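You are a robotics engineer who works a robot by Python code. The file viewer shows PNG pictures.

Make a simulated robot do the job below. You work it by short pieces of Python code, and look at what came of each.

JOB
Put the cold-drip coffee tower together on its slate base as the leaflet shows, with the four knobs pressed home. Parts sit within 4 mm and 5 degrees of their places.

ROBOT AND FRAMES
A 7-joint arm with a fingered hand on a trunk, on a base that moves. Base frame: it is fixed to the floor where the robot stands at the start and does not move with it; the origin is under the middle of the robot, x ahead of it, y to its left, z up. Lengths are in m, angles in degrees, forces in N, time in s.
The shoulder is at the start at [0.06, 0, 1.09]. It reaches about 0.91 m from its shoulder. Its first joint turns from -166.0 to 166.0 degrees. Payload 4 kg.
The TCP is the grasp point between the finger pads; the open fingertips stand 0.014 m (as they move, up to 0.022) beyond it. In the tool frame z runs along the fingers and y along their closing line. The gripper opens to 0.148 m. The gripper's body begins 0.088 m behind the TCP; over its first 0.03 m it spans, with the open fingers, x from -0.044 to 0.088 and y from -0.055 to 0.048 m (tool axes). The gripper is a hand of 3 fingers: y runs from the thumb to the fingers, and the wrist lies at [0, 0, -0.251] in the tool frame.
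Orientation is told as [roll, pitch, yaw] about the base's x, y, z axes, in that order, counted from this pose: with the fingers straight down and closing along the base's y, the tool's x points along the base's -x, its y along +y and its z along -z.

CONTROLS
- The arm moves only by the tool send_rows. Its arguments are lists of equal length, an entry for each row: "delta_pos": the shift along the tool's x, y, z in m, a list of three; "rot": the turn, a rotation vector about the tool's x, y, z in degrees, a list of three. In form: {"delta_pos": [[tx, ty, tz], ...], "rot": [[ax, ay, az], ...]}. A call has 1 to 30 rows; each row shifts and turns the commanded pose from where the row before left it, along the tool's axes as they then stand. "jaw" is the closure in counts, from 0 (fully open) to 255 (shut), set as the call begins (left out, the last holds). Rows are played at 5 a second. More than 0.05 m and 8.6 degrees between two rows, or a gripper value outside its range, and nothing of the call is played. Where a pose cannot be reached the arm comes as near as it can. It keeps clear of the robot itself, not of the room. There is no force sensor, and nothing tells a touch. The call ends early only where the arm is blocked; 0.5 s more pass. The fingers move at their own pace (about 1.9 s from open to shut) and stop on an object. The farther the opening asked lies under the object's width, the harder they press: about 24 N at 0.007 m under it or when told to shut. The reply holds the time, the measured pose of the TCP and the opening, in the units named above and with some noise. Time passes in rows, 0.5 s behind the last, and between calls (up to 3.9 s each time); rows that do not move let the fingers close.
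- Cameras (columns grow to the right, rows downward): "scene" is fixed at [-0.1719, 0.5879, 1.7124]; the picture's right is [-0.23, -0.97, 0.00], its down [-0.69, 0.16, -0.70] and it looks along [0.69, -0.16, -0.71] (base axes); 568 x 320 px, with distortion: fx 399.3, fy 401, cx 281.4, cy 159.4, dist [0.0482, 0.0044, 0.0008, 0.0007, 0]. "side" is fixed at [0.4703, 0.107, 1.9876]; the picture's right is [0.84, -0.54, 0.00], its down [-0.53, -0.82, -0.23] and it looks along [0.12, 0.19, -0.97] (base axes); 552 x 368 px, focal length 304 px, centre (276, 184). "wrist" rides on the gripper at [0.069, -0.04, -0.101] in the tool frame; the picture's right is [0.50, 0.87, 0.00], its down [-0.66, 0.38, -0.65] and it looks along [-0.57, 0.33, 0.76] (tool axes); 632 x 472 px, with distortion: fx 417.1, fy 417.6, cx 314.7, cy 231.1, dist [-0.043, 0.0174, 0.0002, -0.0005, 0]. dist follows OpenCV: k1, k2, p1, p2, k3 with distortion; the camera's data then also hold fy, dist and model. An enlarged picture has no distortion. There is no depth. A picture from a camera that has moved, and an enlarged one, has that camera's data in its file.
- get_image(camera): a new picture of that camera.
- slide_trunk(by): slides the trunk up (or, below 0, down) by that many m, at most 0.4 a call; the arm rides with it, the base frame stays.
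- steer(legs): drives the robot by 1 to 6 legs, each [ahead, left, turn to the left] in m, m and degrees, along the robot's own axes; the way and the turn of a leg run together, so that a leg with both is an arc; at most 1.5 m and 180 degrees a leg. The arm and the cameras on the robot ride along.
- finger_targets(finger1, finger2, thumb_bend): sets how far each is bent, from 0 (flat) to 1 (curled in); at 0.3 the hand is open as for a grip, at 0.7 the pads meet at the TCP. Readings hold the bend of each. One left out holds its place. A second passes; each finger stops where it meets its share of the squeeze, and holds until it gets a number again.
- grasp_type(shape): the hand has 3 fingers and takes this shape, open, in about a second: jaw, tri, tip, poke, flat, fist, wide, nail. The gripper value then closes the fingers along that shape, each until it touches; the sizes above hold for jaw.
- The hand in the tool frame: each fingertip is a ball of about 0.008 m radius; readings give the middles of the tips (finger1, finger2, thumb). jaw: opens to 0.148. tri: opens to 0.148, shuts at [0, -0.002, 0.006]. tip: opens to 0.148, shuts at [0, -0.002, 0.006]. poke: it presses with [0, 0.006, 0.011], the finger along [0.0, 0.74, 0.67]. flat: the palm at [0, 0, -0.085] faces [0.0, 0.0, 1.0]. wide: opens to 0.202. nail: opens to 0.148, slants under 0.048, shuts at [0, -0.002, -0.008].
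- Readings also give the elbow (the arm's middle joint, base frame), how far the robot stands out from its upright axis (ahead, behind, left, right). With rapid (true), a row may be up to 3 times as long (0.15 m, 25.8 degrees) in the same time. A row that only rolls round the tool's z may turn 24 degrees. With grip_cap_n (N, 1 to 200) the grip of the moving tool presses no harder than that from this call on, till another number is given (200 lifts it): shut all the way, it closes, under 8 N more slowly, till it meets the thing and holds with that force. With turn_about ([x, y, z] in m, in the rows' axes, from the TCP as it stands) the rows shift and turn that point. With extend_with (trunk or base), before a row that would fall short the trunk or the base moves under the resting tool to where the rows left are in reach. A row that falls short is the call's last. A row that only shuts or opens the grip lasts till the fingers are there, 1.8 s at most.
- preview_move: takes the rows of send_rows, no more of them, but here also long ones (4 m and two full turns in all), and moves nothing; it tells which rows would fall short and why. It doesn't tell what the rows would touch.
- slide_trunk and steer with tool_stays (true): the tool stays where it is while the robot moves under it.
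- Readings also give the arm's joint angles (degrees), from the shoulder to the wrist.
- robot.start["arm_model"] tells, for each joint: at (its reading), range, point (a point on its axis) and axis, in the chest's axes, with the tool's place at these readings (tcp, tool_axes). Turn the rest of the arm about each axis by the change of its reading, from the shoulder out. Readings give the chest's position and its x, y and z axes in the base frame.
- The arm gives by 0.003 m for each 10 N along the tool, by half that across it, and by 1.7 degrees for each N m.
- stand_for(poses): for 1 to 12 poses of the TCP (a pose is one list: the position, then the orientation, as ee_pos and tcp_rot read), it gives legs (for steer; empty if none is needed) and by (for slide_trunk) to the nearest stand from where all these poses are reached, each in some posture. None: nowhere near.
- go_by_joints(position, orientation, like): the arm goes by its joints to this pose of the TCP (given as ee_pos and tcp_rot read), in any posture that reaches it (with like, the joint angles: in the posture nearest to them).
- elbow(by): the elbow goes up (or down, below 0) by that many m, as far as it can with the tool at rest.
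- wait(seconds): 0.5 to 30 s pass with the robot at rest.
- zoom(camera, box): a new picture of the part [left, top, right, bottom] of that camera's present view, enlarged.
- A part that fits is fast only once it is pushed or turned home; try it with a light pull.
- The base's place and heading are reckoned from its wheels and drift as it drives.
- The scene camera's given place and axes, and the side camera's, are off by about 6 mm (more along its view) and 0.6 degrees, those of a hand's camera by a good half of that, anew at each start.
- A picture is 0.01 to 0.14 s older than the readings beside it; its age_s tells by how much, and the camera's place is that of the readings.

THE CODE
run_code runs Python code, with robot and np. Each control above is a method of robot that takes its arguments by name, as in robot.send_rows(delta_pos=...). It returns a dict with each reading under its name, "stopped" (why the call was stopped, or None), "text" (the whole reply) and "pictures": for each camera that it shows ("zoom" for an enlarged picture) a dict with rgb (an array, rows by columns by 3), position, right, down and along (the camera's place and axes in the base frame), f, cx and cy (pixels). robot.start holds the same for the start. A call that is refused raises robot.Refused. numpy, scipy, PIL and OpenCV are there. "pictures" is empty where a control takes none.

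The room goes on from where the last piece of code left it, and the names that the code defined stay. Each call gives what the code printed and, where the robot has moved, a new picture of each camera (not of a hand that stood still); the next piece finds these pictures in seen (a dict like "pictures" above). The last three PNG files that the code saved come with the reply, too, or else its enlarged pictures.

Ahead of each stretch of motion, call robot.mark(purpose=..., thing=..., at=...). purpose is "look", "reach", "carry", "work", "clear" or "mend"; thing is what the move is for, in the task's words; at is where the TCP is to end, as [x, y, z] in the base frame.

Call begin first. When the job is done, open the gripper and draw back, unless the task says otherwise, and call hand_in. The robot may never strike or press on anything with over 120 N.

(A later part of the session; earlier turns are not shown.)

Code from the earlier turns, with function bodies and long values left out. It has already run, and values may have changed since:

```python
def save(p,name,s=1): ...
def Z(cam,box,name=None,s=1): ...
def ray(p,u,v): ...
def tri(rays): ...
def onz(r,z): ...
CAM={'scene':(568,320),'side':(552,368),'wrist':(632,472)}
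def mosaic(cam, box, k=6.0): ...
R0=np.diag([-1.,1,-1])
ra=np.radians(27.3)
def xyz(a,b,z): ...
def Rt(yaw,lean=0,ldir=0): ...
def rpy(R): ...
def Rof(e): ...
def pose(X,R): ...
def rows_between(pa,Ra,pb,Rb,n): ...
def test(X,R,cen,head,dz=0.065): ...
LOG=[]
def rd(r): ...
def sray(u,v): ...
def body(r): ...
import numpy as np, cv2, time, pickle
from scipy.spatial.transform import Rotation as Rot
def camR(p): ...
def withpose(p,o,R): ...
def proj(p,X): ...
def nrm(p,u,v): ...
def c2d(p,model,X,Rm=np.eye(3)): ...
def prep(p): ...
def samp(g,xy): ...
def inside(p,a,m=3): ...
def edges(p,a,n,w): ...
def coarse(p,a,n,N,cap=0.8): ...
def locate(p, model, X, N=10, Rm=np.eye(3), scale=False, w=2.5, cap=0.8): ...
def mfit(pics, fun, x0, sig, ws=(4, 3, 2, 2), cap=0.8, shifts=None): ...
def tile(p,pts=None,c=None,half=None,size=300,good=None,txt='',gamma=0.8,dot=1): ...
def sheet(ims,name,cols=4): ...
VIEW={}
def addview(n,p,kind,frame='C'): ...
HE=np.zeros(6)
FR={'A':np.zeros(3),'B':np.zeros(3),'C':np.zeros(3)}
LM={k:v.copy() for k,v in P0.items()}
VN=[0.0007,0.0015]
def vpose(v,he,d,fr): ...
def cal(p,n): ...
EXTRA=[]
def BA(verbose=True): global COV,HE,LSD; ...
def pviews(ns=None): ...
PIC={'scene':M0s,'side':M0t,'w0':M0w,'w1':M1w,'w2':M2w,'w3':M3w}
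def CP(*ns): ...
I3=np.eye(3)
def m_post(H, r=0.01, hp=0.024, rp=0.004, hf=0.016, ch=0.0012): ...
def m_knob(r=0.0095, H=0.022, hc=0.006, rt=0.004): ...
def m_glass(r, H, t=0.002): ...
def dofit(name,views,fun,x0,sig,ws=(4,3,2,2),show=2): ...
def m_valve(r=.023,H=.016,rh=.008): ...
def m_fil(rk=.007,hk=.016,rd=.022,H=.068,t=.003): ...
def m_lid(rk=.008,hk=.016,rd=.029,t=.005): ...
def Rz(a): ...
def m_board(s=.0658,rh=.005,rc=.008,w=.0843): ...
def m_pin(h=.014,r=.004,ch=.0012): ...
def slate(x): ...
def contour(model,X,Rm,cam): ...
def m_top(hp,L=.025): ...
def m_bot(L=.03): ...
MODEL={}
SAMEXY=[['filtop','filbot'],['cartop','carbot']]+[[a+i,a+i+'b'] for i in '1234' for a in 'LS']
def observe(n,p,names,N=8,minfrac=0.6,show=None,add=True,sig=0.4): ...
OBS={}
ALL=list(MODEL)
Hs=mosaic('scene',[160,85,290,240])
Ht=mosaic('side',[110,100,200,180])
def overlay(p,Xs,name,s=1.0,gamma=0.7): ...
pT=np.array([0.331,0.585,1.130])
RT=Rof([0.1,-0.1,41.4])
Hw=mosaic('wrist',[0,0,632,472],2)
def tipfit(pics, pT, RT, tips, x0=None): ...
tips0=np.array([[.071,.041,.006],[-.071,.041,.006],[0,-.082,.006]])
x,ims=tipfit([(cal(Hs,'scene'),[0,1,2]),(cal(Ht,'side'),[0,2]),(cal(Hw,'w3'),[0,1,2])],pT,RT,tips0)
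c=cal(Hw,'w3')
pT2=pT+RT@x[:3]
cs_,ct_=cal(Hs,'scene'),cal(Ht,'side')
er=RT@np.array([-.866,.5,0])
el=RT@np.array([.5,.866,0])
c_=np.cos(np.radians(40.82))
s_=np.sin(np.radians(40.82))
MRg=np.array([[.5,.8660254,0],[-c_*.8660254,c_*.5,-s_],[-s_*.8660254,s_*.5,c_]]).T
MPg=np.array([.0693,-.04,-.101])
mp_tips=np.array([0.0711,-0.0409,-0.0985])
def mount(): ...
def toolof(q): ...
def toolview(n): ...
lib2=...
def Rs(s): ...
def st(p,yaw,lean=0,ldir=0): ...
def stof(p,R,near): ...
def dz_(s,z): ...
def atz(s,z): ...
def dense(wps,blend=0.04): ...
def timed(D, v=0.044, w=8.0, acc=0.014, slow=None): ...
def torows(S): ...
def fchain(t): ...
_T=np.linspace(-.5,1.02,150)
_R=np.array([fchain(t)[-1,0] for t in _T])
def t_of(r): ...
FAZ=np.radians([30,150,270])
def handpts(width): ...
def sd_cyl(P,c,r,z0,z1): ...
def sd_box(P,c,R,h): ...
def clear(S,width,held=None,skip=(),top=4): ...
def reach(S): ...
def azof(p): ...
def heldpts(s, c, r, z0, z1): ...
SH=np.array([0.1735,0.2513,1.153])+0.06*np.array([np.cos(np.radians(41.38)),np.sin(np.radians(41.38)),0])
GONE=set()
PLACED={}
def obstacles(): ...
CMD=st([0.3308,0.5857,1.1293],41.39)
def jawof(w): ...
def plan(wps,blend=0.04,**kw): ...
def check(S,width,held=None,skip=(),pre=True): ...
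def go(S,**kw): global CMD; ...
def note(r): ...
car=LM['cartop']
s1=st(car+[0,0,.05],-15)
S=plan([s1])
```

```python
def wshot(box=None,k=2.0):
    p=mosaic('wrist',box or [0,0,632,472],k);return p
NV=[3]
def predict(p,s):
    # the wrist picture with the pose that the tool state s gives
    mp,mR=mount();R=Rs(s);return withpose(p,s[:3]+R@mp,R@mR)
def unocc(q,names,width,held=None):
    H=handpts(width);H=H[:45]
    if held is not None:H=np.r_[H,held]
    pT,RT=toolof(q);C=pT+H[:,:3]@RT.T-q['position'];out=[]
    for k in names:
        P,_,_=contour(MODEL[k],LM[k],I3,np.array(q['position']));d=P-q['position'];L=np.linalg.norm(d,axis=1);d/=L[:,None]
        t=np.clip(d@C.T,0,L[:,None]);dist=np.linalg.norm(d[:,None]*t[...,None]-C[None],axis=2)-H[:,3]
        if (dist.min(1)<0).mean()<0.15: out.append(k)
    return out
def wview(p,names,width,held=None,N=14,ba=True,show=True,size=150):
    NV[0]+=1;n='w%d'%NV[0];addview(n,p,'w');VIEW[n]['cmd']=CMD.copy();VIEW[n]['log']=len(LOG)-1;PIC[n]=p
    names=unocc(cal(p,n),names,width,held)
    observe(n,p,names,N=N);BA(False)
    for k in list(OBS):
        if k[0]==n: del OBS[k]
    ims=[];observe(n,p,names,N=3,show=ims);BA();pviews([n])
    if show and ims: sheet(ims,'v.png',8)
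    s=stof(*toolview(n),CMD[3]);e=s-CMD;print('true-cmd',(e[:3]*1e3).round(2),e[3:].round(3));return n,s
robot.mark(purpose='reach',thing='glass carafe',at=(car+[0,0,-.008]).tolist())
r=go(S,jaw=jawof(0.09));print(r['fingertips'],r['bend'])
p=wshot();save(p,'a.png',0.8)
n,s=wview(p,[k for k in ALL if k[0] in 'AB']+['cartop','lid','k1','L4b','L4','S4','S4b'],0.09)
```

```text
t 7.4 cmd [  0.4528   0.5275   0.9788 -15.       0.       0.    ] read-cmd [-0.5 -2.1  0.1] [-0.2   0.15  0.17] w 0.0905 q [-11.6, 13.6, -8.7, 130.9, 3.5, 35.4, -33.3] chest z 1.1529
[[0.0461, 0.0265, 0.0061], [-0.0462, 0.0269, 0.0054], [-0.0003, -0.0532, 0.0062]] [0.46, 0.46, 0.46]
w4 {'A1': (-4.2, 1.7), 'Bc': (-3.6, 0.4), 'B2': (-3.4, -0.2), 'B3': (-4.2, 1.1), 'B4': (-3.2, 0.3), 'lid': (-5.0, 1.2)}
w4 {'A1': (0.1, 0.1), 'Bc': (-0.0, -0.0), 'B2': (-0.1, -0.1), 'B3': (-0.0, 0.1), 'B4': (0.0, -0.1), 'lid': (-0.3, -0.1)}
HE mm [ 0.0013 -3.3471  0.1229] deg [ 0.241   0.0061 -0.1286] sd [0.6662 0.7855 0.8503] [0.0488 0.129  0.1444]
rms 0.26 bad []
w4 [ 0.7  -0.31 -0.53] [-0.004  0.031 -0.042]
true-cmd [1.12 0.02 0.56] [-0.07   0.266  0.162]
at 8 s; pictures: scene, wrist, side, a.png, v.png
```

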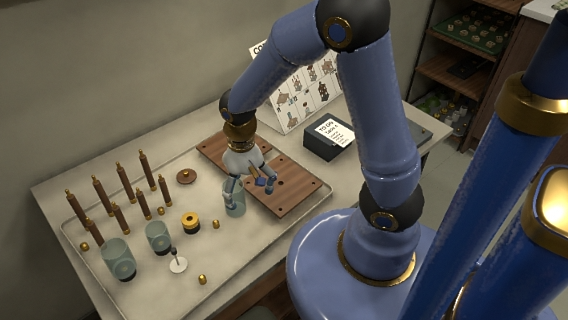

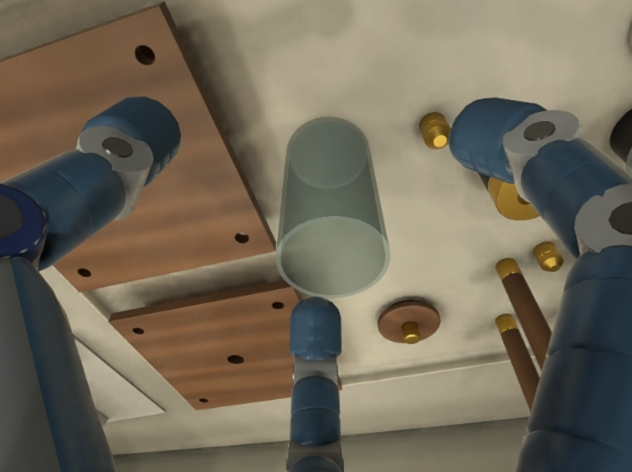

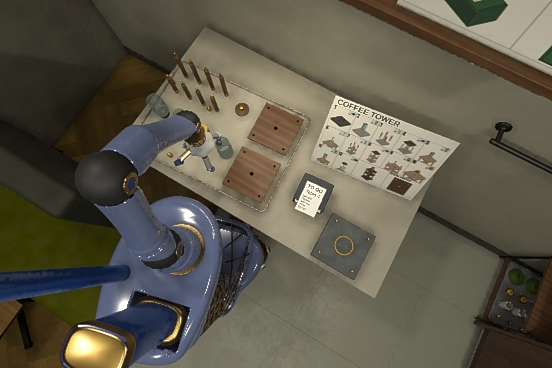

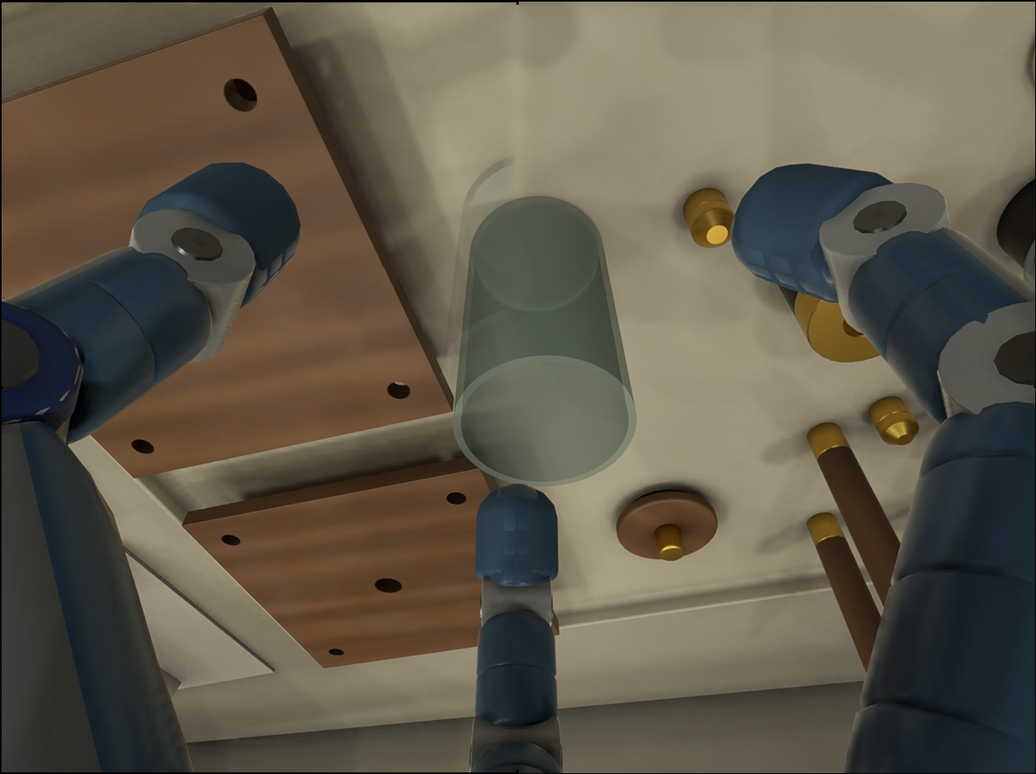

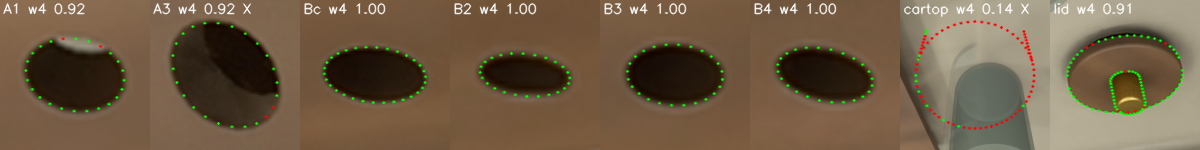

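```python
print(r['text']);print(list(r['pictures']))
ims=[]
for k,q in r['pictures'].items(): save(q,'r_'+k+'.png')
p=wshot();save(p,'a.png',0.7)
Z('side',[170,110,290,190],'b.png',1.5)
Z('scene',[170,150,312,230],'c.png',1.5)
```

```text
time_s: 7.4
ee_pos: [0.4523, 0.5254, 0.9789]
tcp_rot: [0.2, -0.1, -15.2]
width: 0.0905
shape: jaw
bend: [0.46, 0.46, 0.46]
fingertips: [[0.0461, 0.0265, 0.0061], [-0.0462, 0.0269, 0.0054], [-0.0003, -0.0532, 0.0062]]
joint angles: [-11.6, 13.6, -8.7, 130.9, 3.5, 35.4, -33.3]
elbow: [0.2894, 0.3781, 1.4693]
joints allow a turn about the tool's z of: [260.0, -200.0]
trunk travel left (down, up): [-0.59, 0.0]
robot x, y, heading: [0.1711, 0.2507, 41.2]
stands out: [0.468, 0.33, 0.336, 0.326]
chest position: [0.1734, 0.2512, 1.1529]
chest axes: [[0.7504, 0.661, 0.0001], [-0.661, 0.7504, -0.0001], [-0.0001, 0.0, 1.0]]
[]
at 8 s; pictures: a.png, b.png, c.png
```

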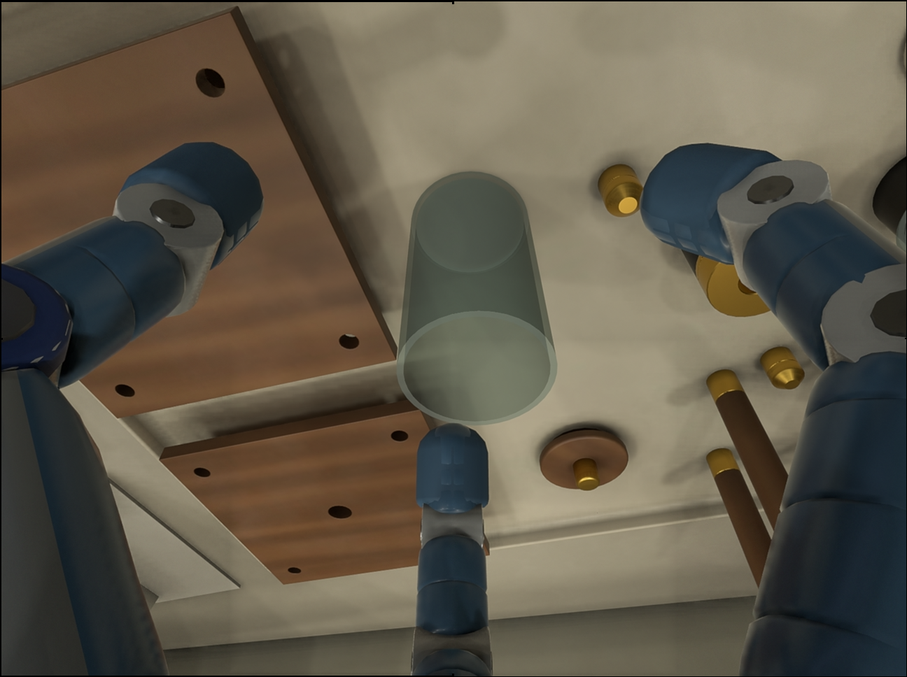

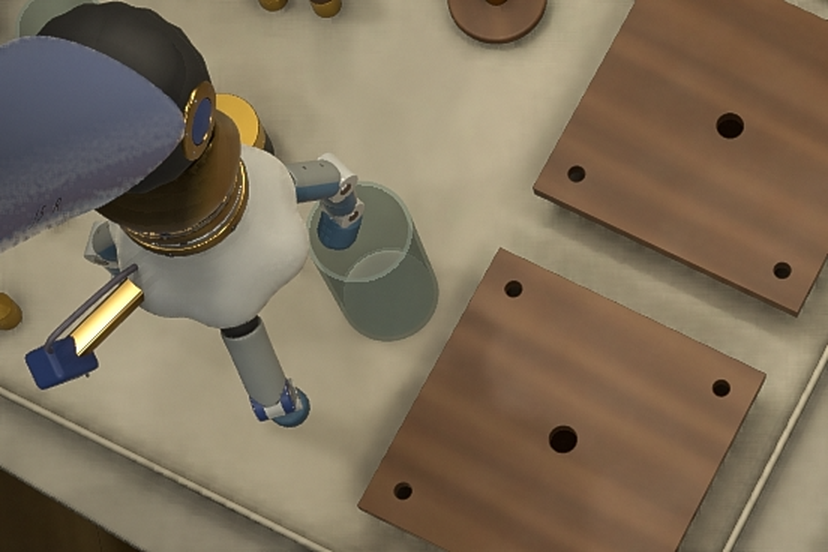

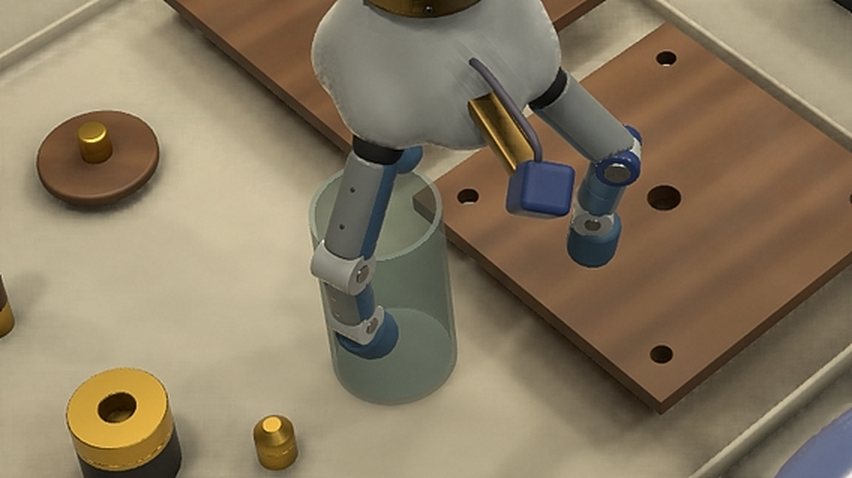

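```python
def wshot(box=None,k=2.0):
    robot.get_image(camera='wrist')
    return mosaic('wrist',box or [0,0,632,472],k)
def fshot(cam,X,half=0.06,k=6.0):
    q=cal(PIC[cam],cam);c=nrm(q,*proj(q,np.asarray(X)));D=(X-q['position'])@q['along']
    f,cx,cy={'scene':(400,281.4,159.4),'side':(303.8,276,184)}[cam]
    if cam=='scene': c=c*(1+.0482*(c@c))
    h=half/D*f;W,H=CAM[cam];u,v=cx+f*c[0],cy+f*c[1]
    tw,th=W/k,H/k;hw,hh=max(h,tw/2),max(h,th/2)
    return cal(mosaic(cam,[max(0,u-hw),max(0,v-hh),min(W,u+hw),min(H,v+hh)],k),cam)
def dropview(n):
    for k in list(OBS):
        if k[0]==n: del OBS[k]
    del VIEW[n]
dropview('w4')
n,s=wview(p,[k for k in ALL if k[0] in 'AB']+['lid','k1','L4b','S4b','k3'],0.08,show=False)
pw=cal(p,n);X=onz(ray(pw,477/.7,367/.7),LM['cartop'][2]);print(X)
ps=fshot('scene',X-[0,0,.0],.11);pt=fshot('side',X-[0,0,.05],.06)
xc2,sd,fr,rms=mfit([pw,ps,pt],lambda x:[(m_glass(.0289,.1025),x,I3)],X,[.002,.002,.0005],(6,4,3,2));print(xc2,fr,rms,xc2-LM['cartop'])
sheet([tile(q,c2d(q,m_glass(.0289,.1025),xc2)[0]) for q in(pw,ps,pt)],'a.png')
pc_=cal(Z('scene',[170,150,312,230]),'scene');R_=Rs(s)
for nm,az,side_,pts in[('thumb',270,1,dict(mid=(622,172),dist=(592,225))),('f1',30,-1,dict(mid=(362,273),dist=(373,325)))]:
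    er=R_@[np.cos(np.radians(az)),np.sin(np.radians(az)),0];el=np.cross(R_[:,2],er);el*=np.sign(el@(pc_['position']-s[:3]))
    for k,(u,v) in pts.items():
        o,d=ray(pc_,u/1.5,v/1.5);t=((s[:3]+el*.0085-o)@el)/(d@el);Y=o+t*d-s[:3];print(nm,k,round(Y@er,4),round(Y@R_[:,2],4))
```

```text
w5 {'A1': (-1.8, 0.9), 'Bc': (-1.5, 0.5), 'B2': (-1.4, 0.3), 'B3': (-1.7, 0.7), 'B4': (-1.5, 0.4), 'lid': (-1.9, 0.7)}
w5 {'A1': (0.1, 0.0), 'Bc': (0.0, 0.0), 'B2': (-0.0, -0.1), 'B3': (-0.0, 0.1), 'B4': (0.0, -0.1), 'lid': (-0.2, 0.1)}
HE mm [ 0.0168 -3.3127  0.1519] deg [ 0.2436  0.0071 -0.1287] sd [0.6662 0.7855 0.8502] [0.0488 0.129  0.1444]
rms 0.26 bad []
w5 [ 0.65 -0.33 -0.43] [ 0.002  0.025 -0.03 ]
true-cmd [1.01 0.01 0.58] [-0.051  0.28   0.164]
[0.5123 0.5528 0.9279]
[0.5154 0.5537 0.9281] 0.5355191256830601 0.35136782693868585 [0.0618 0.027  0.0002]
thumb mid 0.0687 -0.0469
thumb dist 0.0564 -0.015
f1 mid 0.0658 -0.0467
f1 dist 0.0638 -0.0134
at 8 s; pictures: a.png
```

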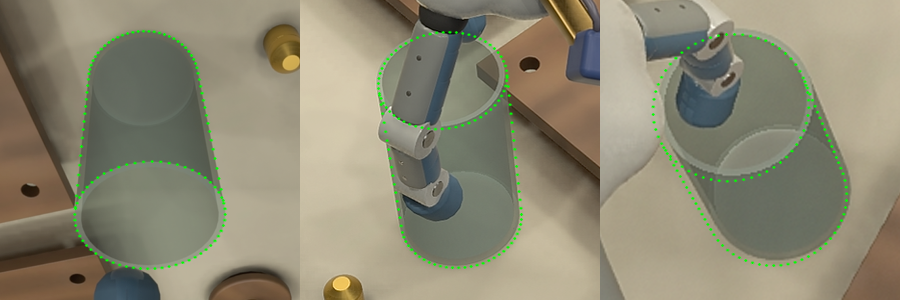

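```python
ims=[]
for q,nm in((pw,'w'),(ps,'scene'),(pt,'side')):
    rr=locate(q,m_glass(.0289,.1025),xc2,N=12,scale=True);print(nm,onz(ray(q,*rr['uv']),0.928),rr['k'],rr['frac'],rr['rms']);ims.append(tile(q,rr['pts'],good=rr['good'],size=400))
sheet(ims,'a.png')
for q,nm in((ps,'scene'),(pt,'side')):
    for k in ['A1','A3','k1','valve','lid']:
        a,_,_=c2d(q,MODEL[k],LM[k])
        if inside(q,a).all(): rr=locate(q,MODEL[k],LM[k],N=6);print(nm,k,rr['shift'],rr['frac'])
print({k:v for k,v in ps.items() if k not in('rgb','_g')})
```

```text
w [0.5155 0.5537 0.928 ] 0.0006669789296229621 0.9672131147540983 0.175972941992108
scene [0.5169 0.5544 0.928 ] -0.0002721721775283888 0.8934426229508197 0.2746999335226117
side [0.5178 0.5547 0.928 ] -0.0007398019681861993 0.9508196721311475 0.31253333496222263
scene A1 [-0.0866 -0.1256] 0.875
side A1 [0.0827 0.106 ] 1.0
side k1 [ 6.9759 -3.516 ] 0.4305555555555556
side valve [-0.3106 -0.2024] 0.6090909090909091
{'position': array([-0.1787,  0.5879,  1.7148]), 'right': array([-0.232 , -0.9727, -0.0026]), 'down': array([-0.6913,  0.1667, -0.7031]), 'along': array([ 0.6843, -0.1613, -0.7111]), 'f': 2395.8, 'cx': 570.8718726497868, 'cy': 93.4936575582853, 'cam': 'scene'}
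at 8 s; pictures: a.png
```

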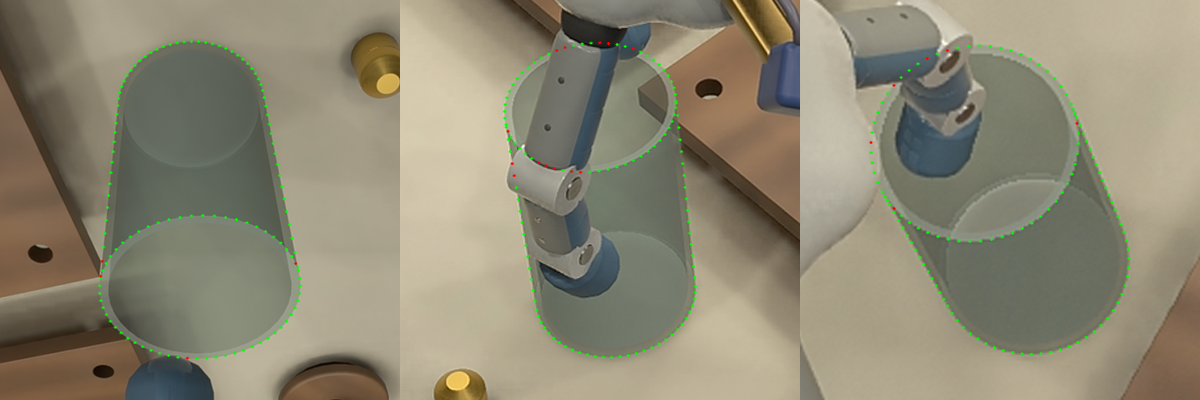

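```python
FT={0.008:[(.047,-.037),(.0243,-.009)],0.053:[(.067,-.047),(.060,-.014)],0.082:[(.066,-.0455),(.078,-.0155)],0.11:[(.077,-.054),(.098,-.03)]}
def fch(r):
    ks=sorted(FT);T=np.array([FT[k] for k in ks]).reshape(len(ks),4);v=[np.interp(r,ks,T[:,j]) for j in range(4)]
    return np.array([[.038,-.095],v[:2],v[2:],[r+.001,np.interp(r,[.09,.11],[.005,-.012])]])
def handpts(width):
    ws=np.broadcast_to(width,3);P=[]
    for az,w in zip(FAZ,ws):
        C=fch(w/2+.008)
        for a,b in zip(C[:-1],C[1:]):
            for s in np.linspace(0,1,6)[1:]:
                q=a+(b-a)*s;P.append([q[0]*np.cos(az),q[0]*np.sin(az),q[1],.0102])
    for az in np.radians(np.arange(0,360,30)):P.append([.036*np.cos(az),.036*np.sin(az),-.103,.018])
    P+=[[0,0,-.103,.018],[0,0,-.14,.045],[0,0,-.19,.045],[0,0,-.251,.052],[.076,-.044,-.109,.021],[.055,-.032,-.115,.012]]
    return np.array(P)
def observe(n,p,names,N=8,minfrac=0.7,show=None,add=True,sig=0.4,quiet=False):
    q=cal(p,n);prep(p);q['_g']=p['_g'];out={}
    for k in names:
        if (LM[k]-q['position'])@q['along']<0.03: continue
        a,_,_=c2d(q,MODEL[k],LM[k])
        if inside(q,a).mean()<0.75: continue
        r=locate(q,MODEL[k],LM[k],N,scale=np.ptp(a,axis=0).max()>30); ok=r['frac']>=minfrac and r['rms']<0.7 and abs(r['k'])<0.06
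        if ok:
            out[k]=r
            dist=np.linalg.norm(LM[k]-q['position'])
            if add: OBS[(n,k)]=(*nrm(q,*r['uv']),np.hypot(sig/q['f'],0.00012/dist))
        if show is not None: show.append(tile(q,r['pts'],good=r['good'],size=150,txt=f"{k} {r['frac']:.2f}"+('' if ok else ' X')))
    if not quiet: print(n,{k:tuple(r['shift'].round(1).tolist()) for k,r in out.items()})
    return out
for k,z in(('c2top',0),('c2bot',-.1025)): LM[k]=np.array([.517,.5544,.928+z]);MODEL[k]=MODEL['cartop' if z==0 else 'carbot']
SAMEXY.append(['c2top','c2bot'])
ims=[]
observe('scene',ps,['c2top','c2bot'],show=ims);observe('side',pt,['c2top','c2bot'],show=ims)
observe('w5',p,['c2top','c2bot','A1','A2','A3','Bc','B2','B3','B4','lid','k1','k3','S4b','L4b'],N=10,show=ims)
sheet(ims,'a.png',8);BA();pviews(['w2','w3','w5'])
s=stof(*toolview('w5'),CMD[3]);print((s-CMD)*[1e3,1e3,1e3,1,1,1]);print(LM['c2top'],LM['c2bot'],LM['cartop'],LM['carbot'])
```

```text
scene {'c2top': (-0.0, 0.1), 'c2bot': (0.1, 0.2)}
side {'c2top': (1.0, -1.1), 'c2bot': (0.9, -1.1)}
w5 {'c2top': (-1.0, -4.8), 'c2bot': (-0.8, -5.0), 'A1': (0.1, 0.0), 'A2': (-0.0, -0.1), 'A3': (0.1, 0.6), 'Bc': (0.0, 0.0), 'B2': (-0.0, -0.1), 'B3': (0.0, 0.1), 'B4': (0.0, -0.1), 'lid': (-0.1, 0.1), 'k1': (0.2, 0.6), 'k3': (0.0, 0.4), 'S4b': (-0.1, 0.2), 'L4b': (-0.3, -0.0)}
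HE mm [ 0.0419 -3.2954  0.1526] deg [ 0.2551  0.0057 -0.135 ] sd [0.6585 0.7827 0.8481] [0.0457 0.1276 0.1441]
rms 0.48 bad [(('w5', 'c2bot'), 8.9)]
w2 [ 0.05  0.14 -0.51] [-0.04   0.014  0.013]
w3 [-0.91  0.09 -0.13] [ 0.046 -0.083 -0.006]
w5 [ 0.67 -0.19 -0.51] [ 0.029  0.017 -0.039]
[ 1.0169  0.01    0.7014 -0.0494  0.2575  0.1458]
[0.5177 0.5545 0.9262] [0.5177 0.5545 0.8241] [0.4536 0.5267 0.9277] [0.4536 0.5267 0.8251]
at 8 s; pictures: a.png
```

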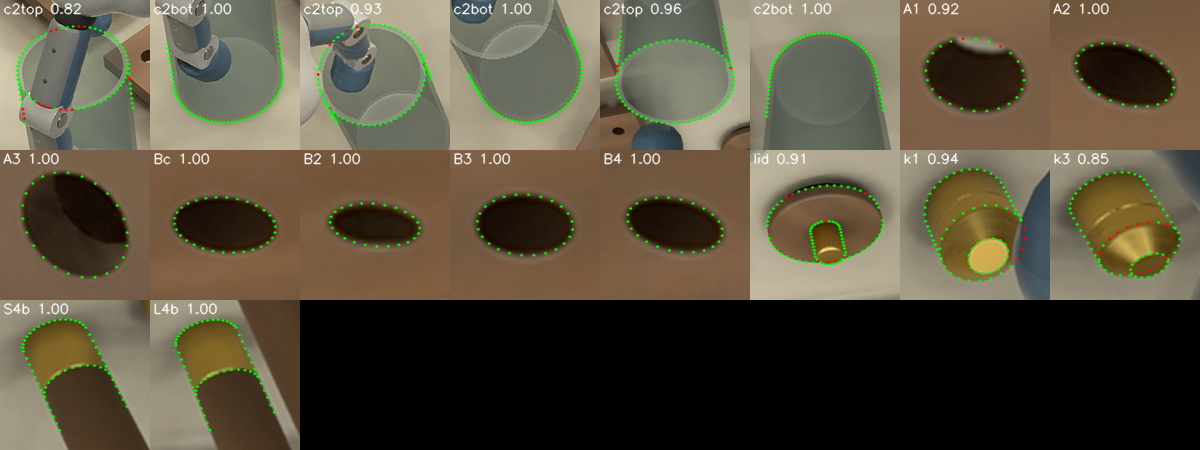

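```python
for c in CAM: g=robot.get_image(camera=c);print(c,g['taken'],g['pictures'][c]['age_s'])
for k in list(OBS):
    if k[1] in('c2top','c2bot'): del OBS[k]
r=note(robot.wait(seconds=1.0))
p=wshot();ps=fshot('scene',LM['c2top'],.11);pt=fshot('side',LM['c2top']-[0,0,.05],.06)
n,s=wview(p,['A1','A2','A3','Bc','B2','B3','B4','lid','k1','S4b','L4b'],0.03,show=False)
ims=[]
for q,nm in((cal(p,n),'w'),(cal(ps,'scene'),'scene'),(cal(pt,'side'),'side')):
    rr=locate(q,m_glass(.0289,.1025),LM['c2top'],N=30,scale=True);print(nm,onz(ray(q,*rr['uv']),LM['cartop'][2]),rr['k'],rr['frac'],rr['rms']);ims.append(tile(q,rr['pts'],good=rr['good'],size=300))
sheet(ims,'a.png')
```

```text
scene  0.103
side  0.097
wrist  0.115
t 8.8 cmd [  0.4528   0.5275   0.9788 -15.       0.       0.    ] read-cmd [-0.5 -1.9  0.3] [-0.1   0.15  0.17] w 0.0905 q [-11.6, 13.5, -8.7, 130.9, 3.4, 35.4, -33.2] chest z 1.1529
w6 {'A1': (-2.0, 0.7), 'A3': (-2.1, 2.0), 'Bc': (-1.8, 0.3), 'B2': (-1.7, 0.0), 'B3': (-2.0, 0.6), 'B4': (-1.7, 0.2), 'lid': (-2.4, 0.5), 'k1': (-2.7, 2.0)}
w6 {'A1': (0.0, -0.1), 'A3': (-0.0, 0.1), 'Bc': (-0.0, 0.0), 'B2': (-0.0, -0.0), 'B3': (-0.0, 0.0), 'B4': (-0.1, -0.1), 'lid': (-0.1, -0.0), 'k1': (0.0, 0.1)}
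HE mm [-0.0793 -3.4435  0.0458] deg [ 0.2342  0.0078 -0.1275] sd [0.6268 0.7674 0.8365] [0.0431 0.127  0.1432]
rms 0.26 bad []
w6 [ 0.45 -0.27 -0.32] [-0.01   0.024 -0.033]
true-cmd [ 1.18 -0.14  0.56] [-0.032  0.291  0.159]
w [0.5218 0.5539 0.9278] -0.0007878850362093255 0.27049180327868855 0.6249289083365063
scene [0.538  0.5637 0.9278] -0.018166078286224126 0.6639344262295082 0.5139854242257295
side [0.5386 0.5623 0.9278] -0.01570608765132121 0.6557377049180327 0.5062886022748894
at 9 s; pictures: scene, wrist, side, a.png
```

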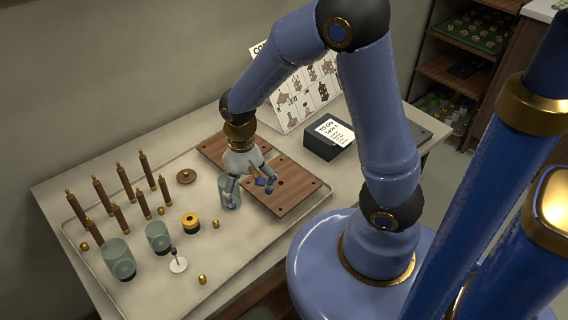

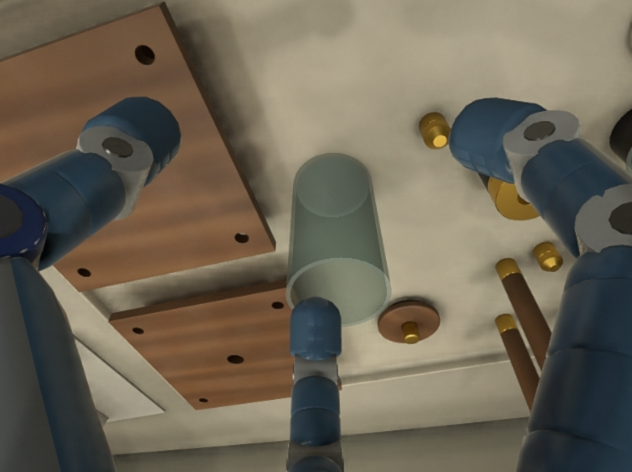

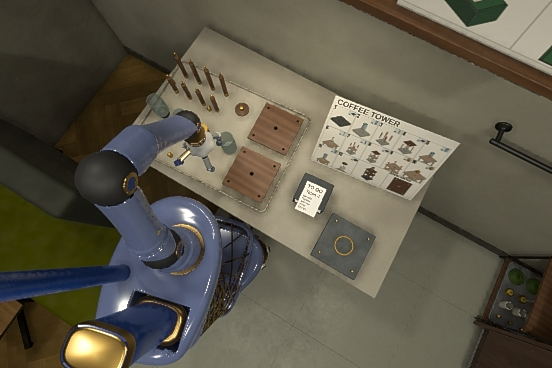

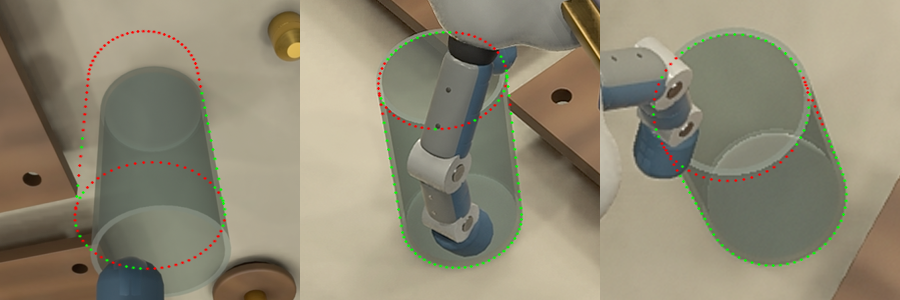

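```python
def Rtilt(a,b): return Rot.from_rotvec([-b,a,0]).as_matrix()   # axis leans toward (a,b)
def fitcar(pics,X):
    ims=[]
    x,sd,fr,rms=mfit(pics,lambda x:[(m_glass(.0289,.1025),x[:3],Rtilt(*x[3:]))],[*X,0,0],[.003,.003,.001,.02,.02],(8,6,4,3,2));print(x[:3],np.degrees(x[3:]),fr,rms)
    return x,[tile(q,c2d(q,m_glass(.0289,.1025),x[:3],Rtilt(*x[3:]))[0]) for q in pics]
X=np.array([.538,.5635,.9278])
xa,ims=fitcar([cal(p,n),cal(ps,'scene'),cal(pt,'side')],X)
r=note(robot.wait(seconds=0.6))
p=wshot();ps=fshot('scene',X,.11);pt=fshot('side',X-[0,0,.05],.06)
n,s=wview(p,['A1','A2','A3','Bc','B2','B3','B4','lid','k1','S4b','L4b'],0.03,show=False)
xb,ims2=fitcar([cal(p,n),cal(ps,'scene'),cal(pt,'side')],xa[:3]);sheet(ims+ims2,'a.png',3)
```

```text
[0.5404 0.5641 0.9279] [0.1024 0.0173] 0.8825136612021858 0.24280848618123452
t 9.4 cmd [  0.4528   0.5275   0.9788 -15.       0.       0.    ] read-cmd [-0.5 -2.   0.3] [-0.1   0.15  0.17] w 0.0905 q [-11.6, 13.5, -8.7, 130.9, 3.4, 35.4, -33.2] chest z 1.1529
w7 {'A1': (-1.4, 0.4), 'A3': (-1.5, 1.2), 'Bc': (-1.4, 0.2), 'B2': (-1.3, 0.0), 'B3': (-1.5, 0.3), 'B4': (-1.2, 0.1), 'lid': (-1.7, 0.3), 'k1': (-1.9, 1.2)}
w7 {'A1': (0.0, -0.1), 'A3': (-0.0, 0.0), 'Bc': (-0.0, 0.0), 'B2': (-0.0, 0.0), 'B3': (-0.0, -0.0), 'B4': (-0.0, -0.1), 'lid': (-0.1, -0.1), 'k1': (0.0, 0.1)}
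HE mm [-0.1005 -3.5004 -0.0017] deg [ 0.2327  0.0058 -0.1253] sd [0.6101 0.7594 0.8305] [0.0413 0.1265 0.1427]
rms 0.25 bad []
w7 [ 0.33 -0.2  -0.24] [-0.006  0.02  -0.027]
true-cmd [ 1.31 -0.24  0.53] [-0.041  0.287  0.156]
[0.5405 0.564  0.9278] [0.1144 0.0221] 0.8934426229508197 0.2532616802224803
at 9 s; pictures: scene, wrist, side, a.png
```

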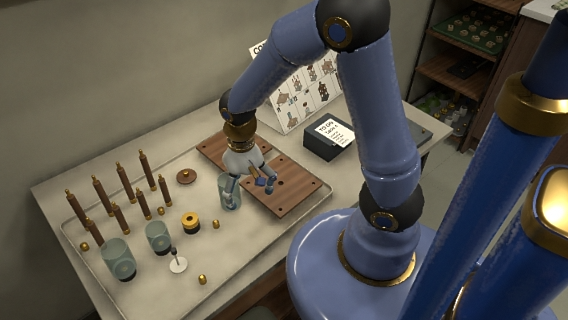

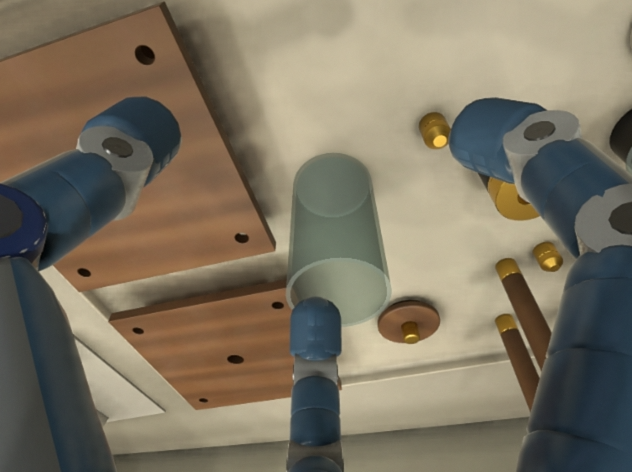

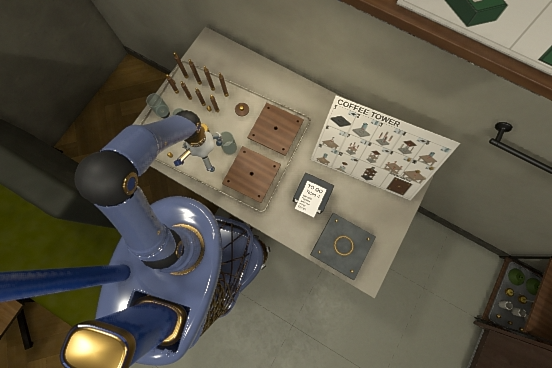

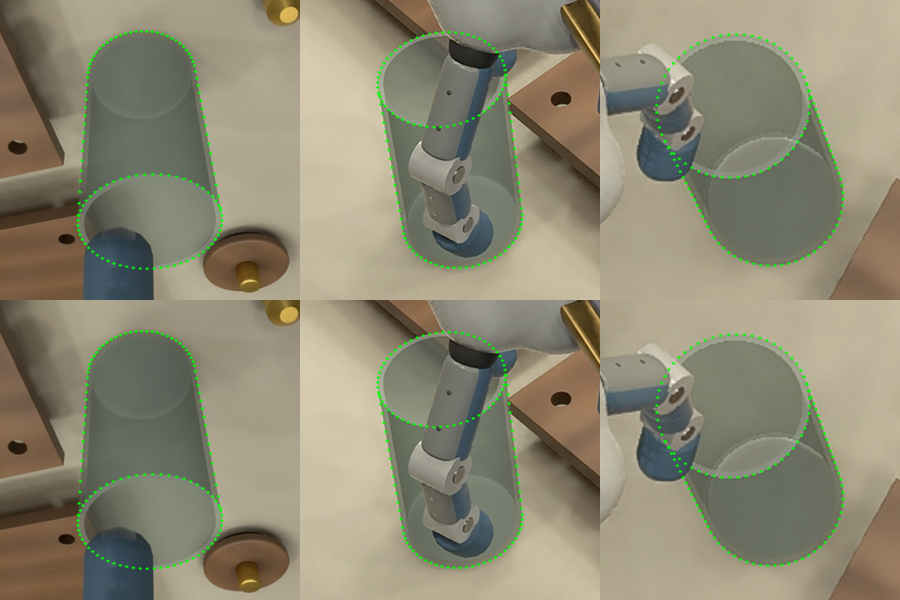

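```python
dropview('w5');dropview('w6');SAMEXY.pop();BA(False)
s=stof(*toolview('w7'),CMD[3]);ERR=s-CMD;print(ERR)
xb,_=fitcar([cal(p,'w7'),cal(ps,'scene'),cal(pt,'side')],xb[:3])
for k in('cartop','carbot'):
    LM[k+'0']=LM[k].copy()
    for v in list(VIEW):
        if (v,k) in OBS: OBS[(v,k+'0')]=OBS.pop((v,k))
SAMEXY[1]=['cartop0','carbot0']
LM['cartop']=xb[:3].copy();LM['carbot']=xb[:3]-[0,0,.1025]
g=st(xb[:3]+[0,0,-.012],-20)-ERR
S=plan([atz(g,.975),g],0.03);check(S,0.09)
robot.mark(purpose='reach',thing='glass carafe',at=g[:3].tolist())
r=go(S)
p=wshot();save(p,'a.png',.7)
n,s=wview(p,[k for k in ALL if k[0] in 'AB']+['lid','k1','L4b','S4b','L4','S4'],0.09)
xb2,_=fitcar([cal(p,n)],xb[:3]);print('carafe in tool',Rs(s).T@(xb2[:3]-s[:3]))
```

```text
[ 0.0009  0.      0.0006 -0.0218  0.2923  0.1569]
[0.5402 0.5644 0.928 ] [0.091  0.0158] 0.8907103825136612 0.235781953573723
rows 7 reach 0.342..0.425 psi -60..-60 clear [(13.9, 'car', 5, 29), (45.5, 'A', 7, 44), (52.3, 'B', 7, 29), (57.5, 'k1', 7, 14)]
t 11.1 cmd [  0.5393   0.5644   0.9154 -19.9782  -0.2923  -0.1569] read-cmd [ 0.  -0.2  1.1] [-0.22  0.16  0.1 ] w 0.0905 q [-5.5, 33.1, -7.9, 113.5, 7.6, 34.2, -35.9] chest z 1.153
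w8 {'A1': (-5.9, -0.8), 'Bc': (-3.8, -0.3), 'B2': (-3.2, -0.2), 'B3': (-5.0, -0.1), 'lid': (-3.8, -0.5)}
w8 {'A1': (0.1, -0.1), 'Bc': (0.0, -0.0), 'B2': (0.1, -0.0), 'B3': (-0.2, 0.2), 'lid': (-0.1, -0.1)}
HE mm [ 0.0814 -3.4651 -0.0004] deg [ 0.2367 -0.0293 -0.0862] sd [0.6313 0.7663 0.8359] [0.044  0.122  0.1371]
rms 0.26 bad []
w8 [0.72 0.09 0.01] [-0.006  0.006  0.003]
true-cmd [0.46 0.17 1.21] [-0.161  0.142 -0.066]
[0.5399 0.5637 0.9283] [-0.0048 -0.0105] 1.0 0.2386971715967274
carafe in tool [-0.0004 -0.0008 -0.0117]
at 11 s; pictures: scene, wrist, side, a.png, v.png
```

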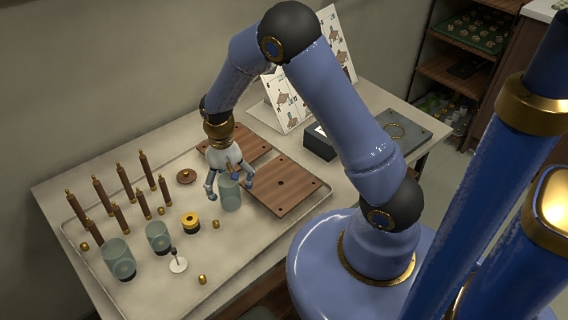

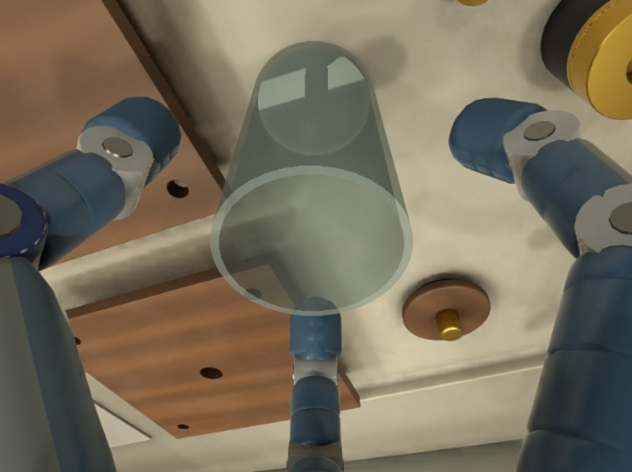

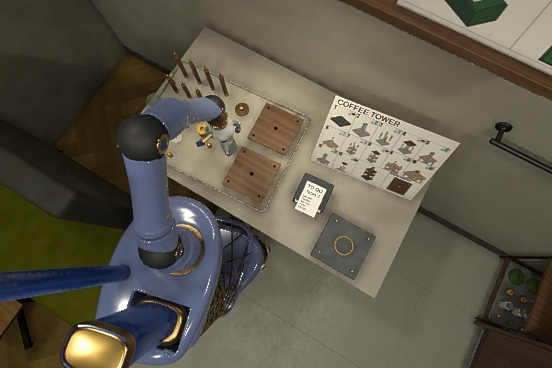

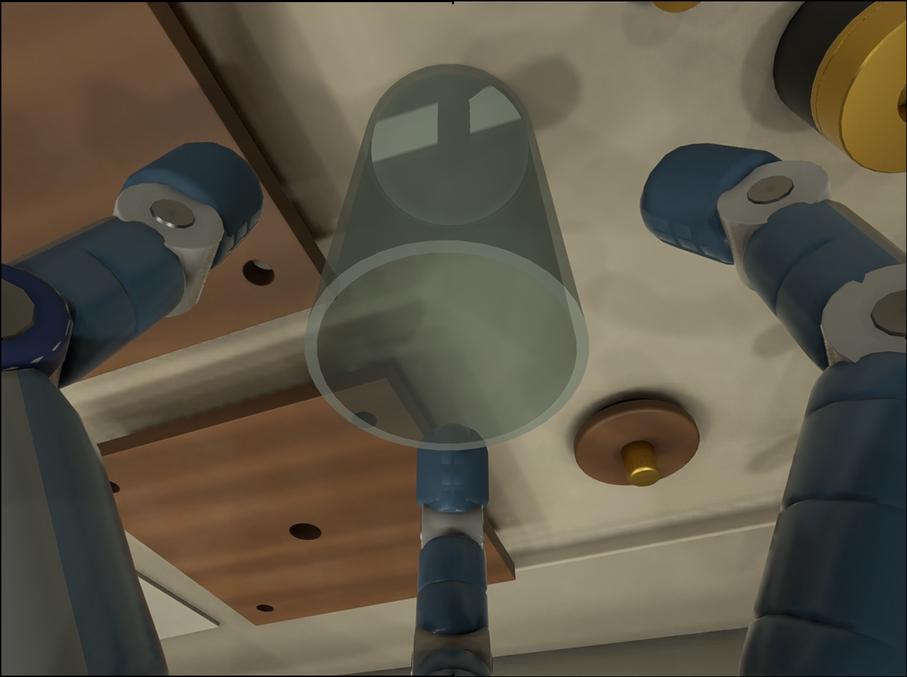

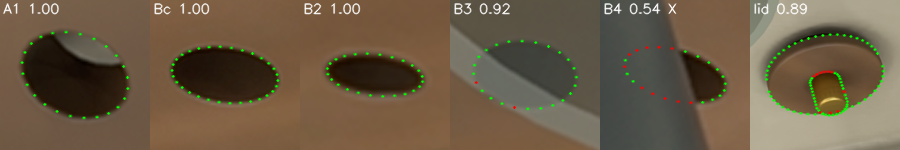

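```python
def grip(jaw,cap=None,n=1):
    kw={} if cap is None else dict(grip_cap_n=cap)
    r=note(robot.send_rows(delta_pos=[[0,0,0]]*n,rot=[[0,0,0]]*n,jaw=jaw,**kw));print(r['fingertips'],r['bend'],r['stopped']);return r
def intool(p):
    mp,mR=mount();return withpose(p,mp,mR)
def fithand(p,model,c,ax,sig=(.002,.002,.001,.02,.02),ws=(10,6,4,3,2),name=None):
    # the held part in the tool's axes: origin c, up axis ax
    q=intool(p);prep(p);q['_g']=p['_g'];ax=np.array(ax,float)/np.linalg.norm(ax)
    e1=np.cross([0,1,0],ax);e1/=np.linalg.norm(e1);B=np.array([e1,np.cross(ax,e1),ax]).T
    f=lambda x:[(model,x[:3],B@Rtilt(*x[3:]))]
    x,sd,fr,rms=mfit([q],f,[*c,0,0],sig,ws);R=f(x)[0][2]
    print('in hand',(x[:3]*1e3).round(2),'axis',R[:,2].round(4),'sd',(sd[:3]*1e3).round(2),np.degrees(sd[3:]).round(2),round(fr,2),round(rms,2))
    im=tile(q,c2d(q,*f(x)[0])[0],size=500)
    if name: sheet([im],name)
    return x[:3],R[:,2]
robot.mark(purpose='reach',thing='glass carafe',at=CMD[:3].tolist())
r=grip(255,12)
p=wshot();save(p,'a.png',.7)
c,ax=fithand(p,m_glass(.0289,.1025),[-.0004,-.0008,-.0117],[0,0,-1],name='b.png')
```

```text
t 13.0 cmd [  0.5393   0.5644   0.9154 -19.9782  -0.2923  -0.1569] read-cmd [-0.2 -0.3  1.2] [-0.22  0.16  0.1 ] w 0.0521 q [-5.5, 33.0, -7.9, 113.6, 7.6, 34.1, -35.9] chest z 1.1529
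[[0.029, 0.0167, 0.0062], [-0.0312, 0.018, 0.0054], [-0.0005, -0.0334, 0.006]] [0.56, 0.55, 0.57] None
in hand [ -1.09   0.51 -11.75] axis [ 0.0004 -0.0037 -1.    ] sd [0.07 0.05 0.09] [0.05 0.05] 0.94 0.24
at 13 s; pictures: scene, wrist, side, a.png, b.png
```

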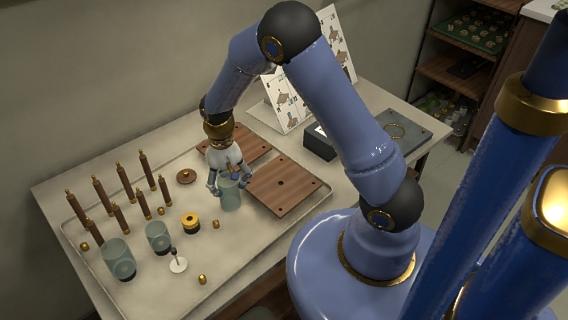

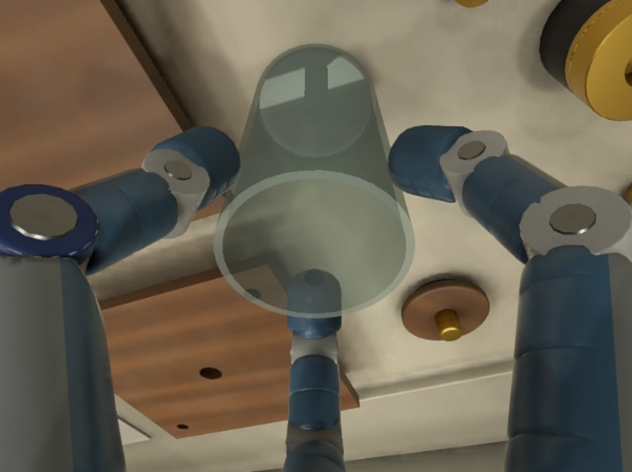

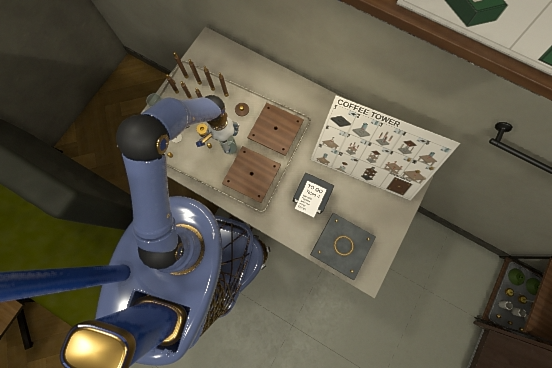

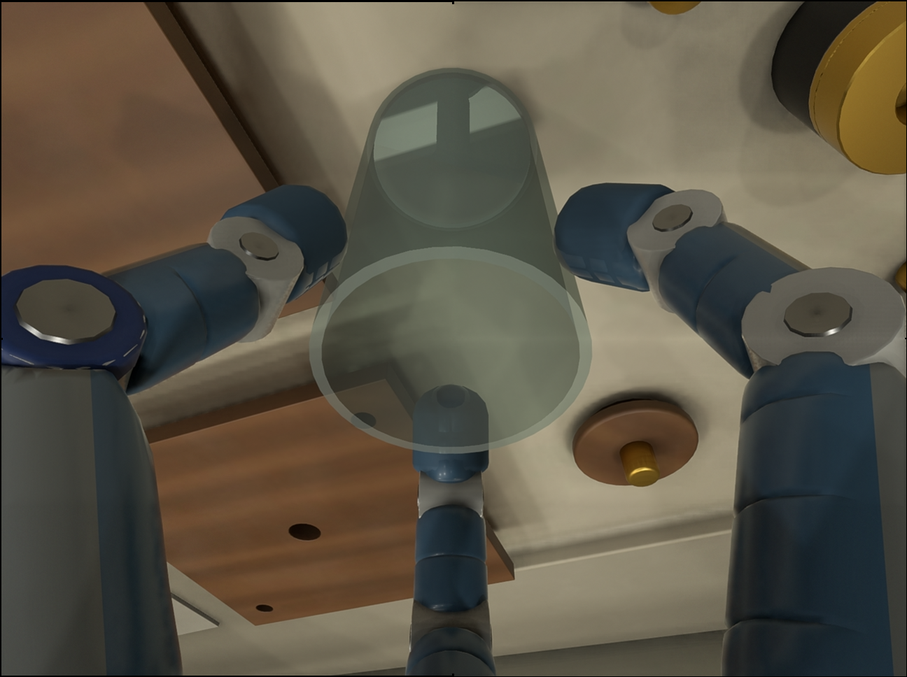

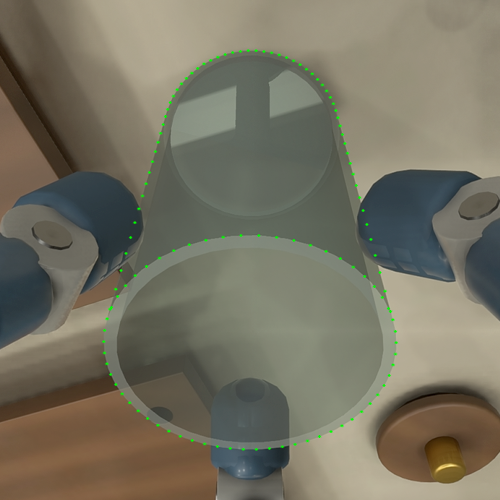

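```python
s0=stof(*toolview('w8'),CMD[3]);ERR=s0-CMD
GONE.add('car')
held=heldpts(s0,s0[:3]+Rs(s0)@c,.029,LM['cartop'][2]-.1025,LM['cartop'][2])
PC=lambda:np.mean([LM['pin'+i] for i in '1234'],0)
ring=PC()-[0,0,.0141];print(ring)
h=st(ring+[0,0,.03+.0908],-75)
S=plan([atz(CMD,1.025),atz(h,1.025),h],[0.07,0.05]);check(S[2:],0.052,held)
robot.mark(purpose='carry',thing='glass carafe',at=(ring+[0,0,.0908]).tolist())
r=go(S)
p=wshot();save(p,'a.png',.7)
c,ax=fithand(p,m_glass(.0289,.1025),c,ax)
```

```text
[0.6964 0.0031 0.8459]
rows 17 reach 0.403..0.564 psi -60..-43 clear [(20.9, 'A', 0, 'held'), (29.6, 'slate', 17, 'held'), (31.6, 'tray', 0, 'held'), (31.8, 'printer', 10, 'held')]
t 17.5 cmd [  0.6964   0.0031   0.9667 -75.       0.       0.    ] read-cmd [-2.  -3.1 -0.2] [ 0.2   0.2  -0.36] w 0.0518 q [55.6, 48.8, -28.3, 77.5, 24.2, 59.4, -61.8] chest z 1.1543
in hand [ -1.57   0.01 -12.  ] axis [-0.0031 -0.0221 -0.9998] sd [0.17 0.13 0.18] [0.1 0.1] 0.45 0.45
at 17 s; pictures: scene, wrist, side, a.png
```

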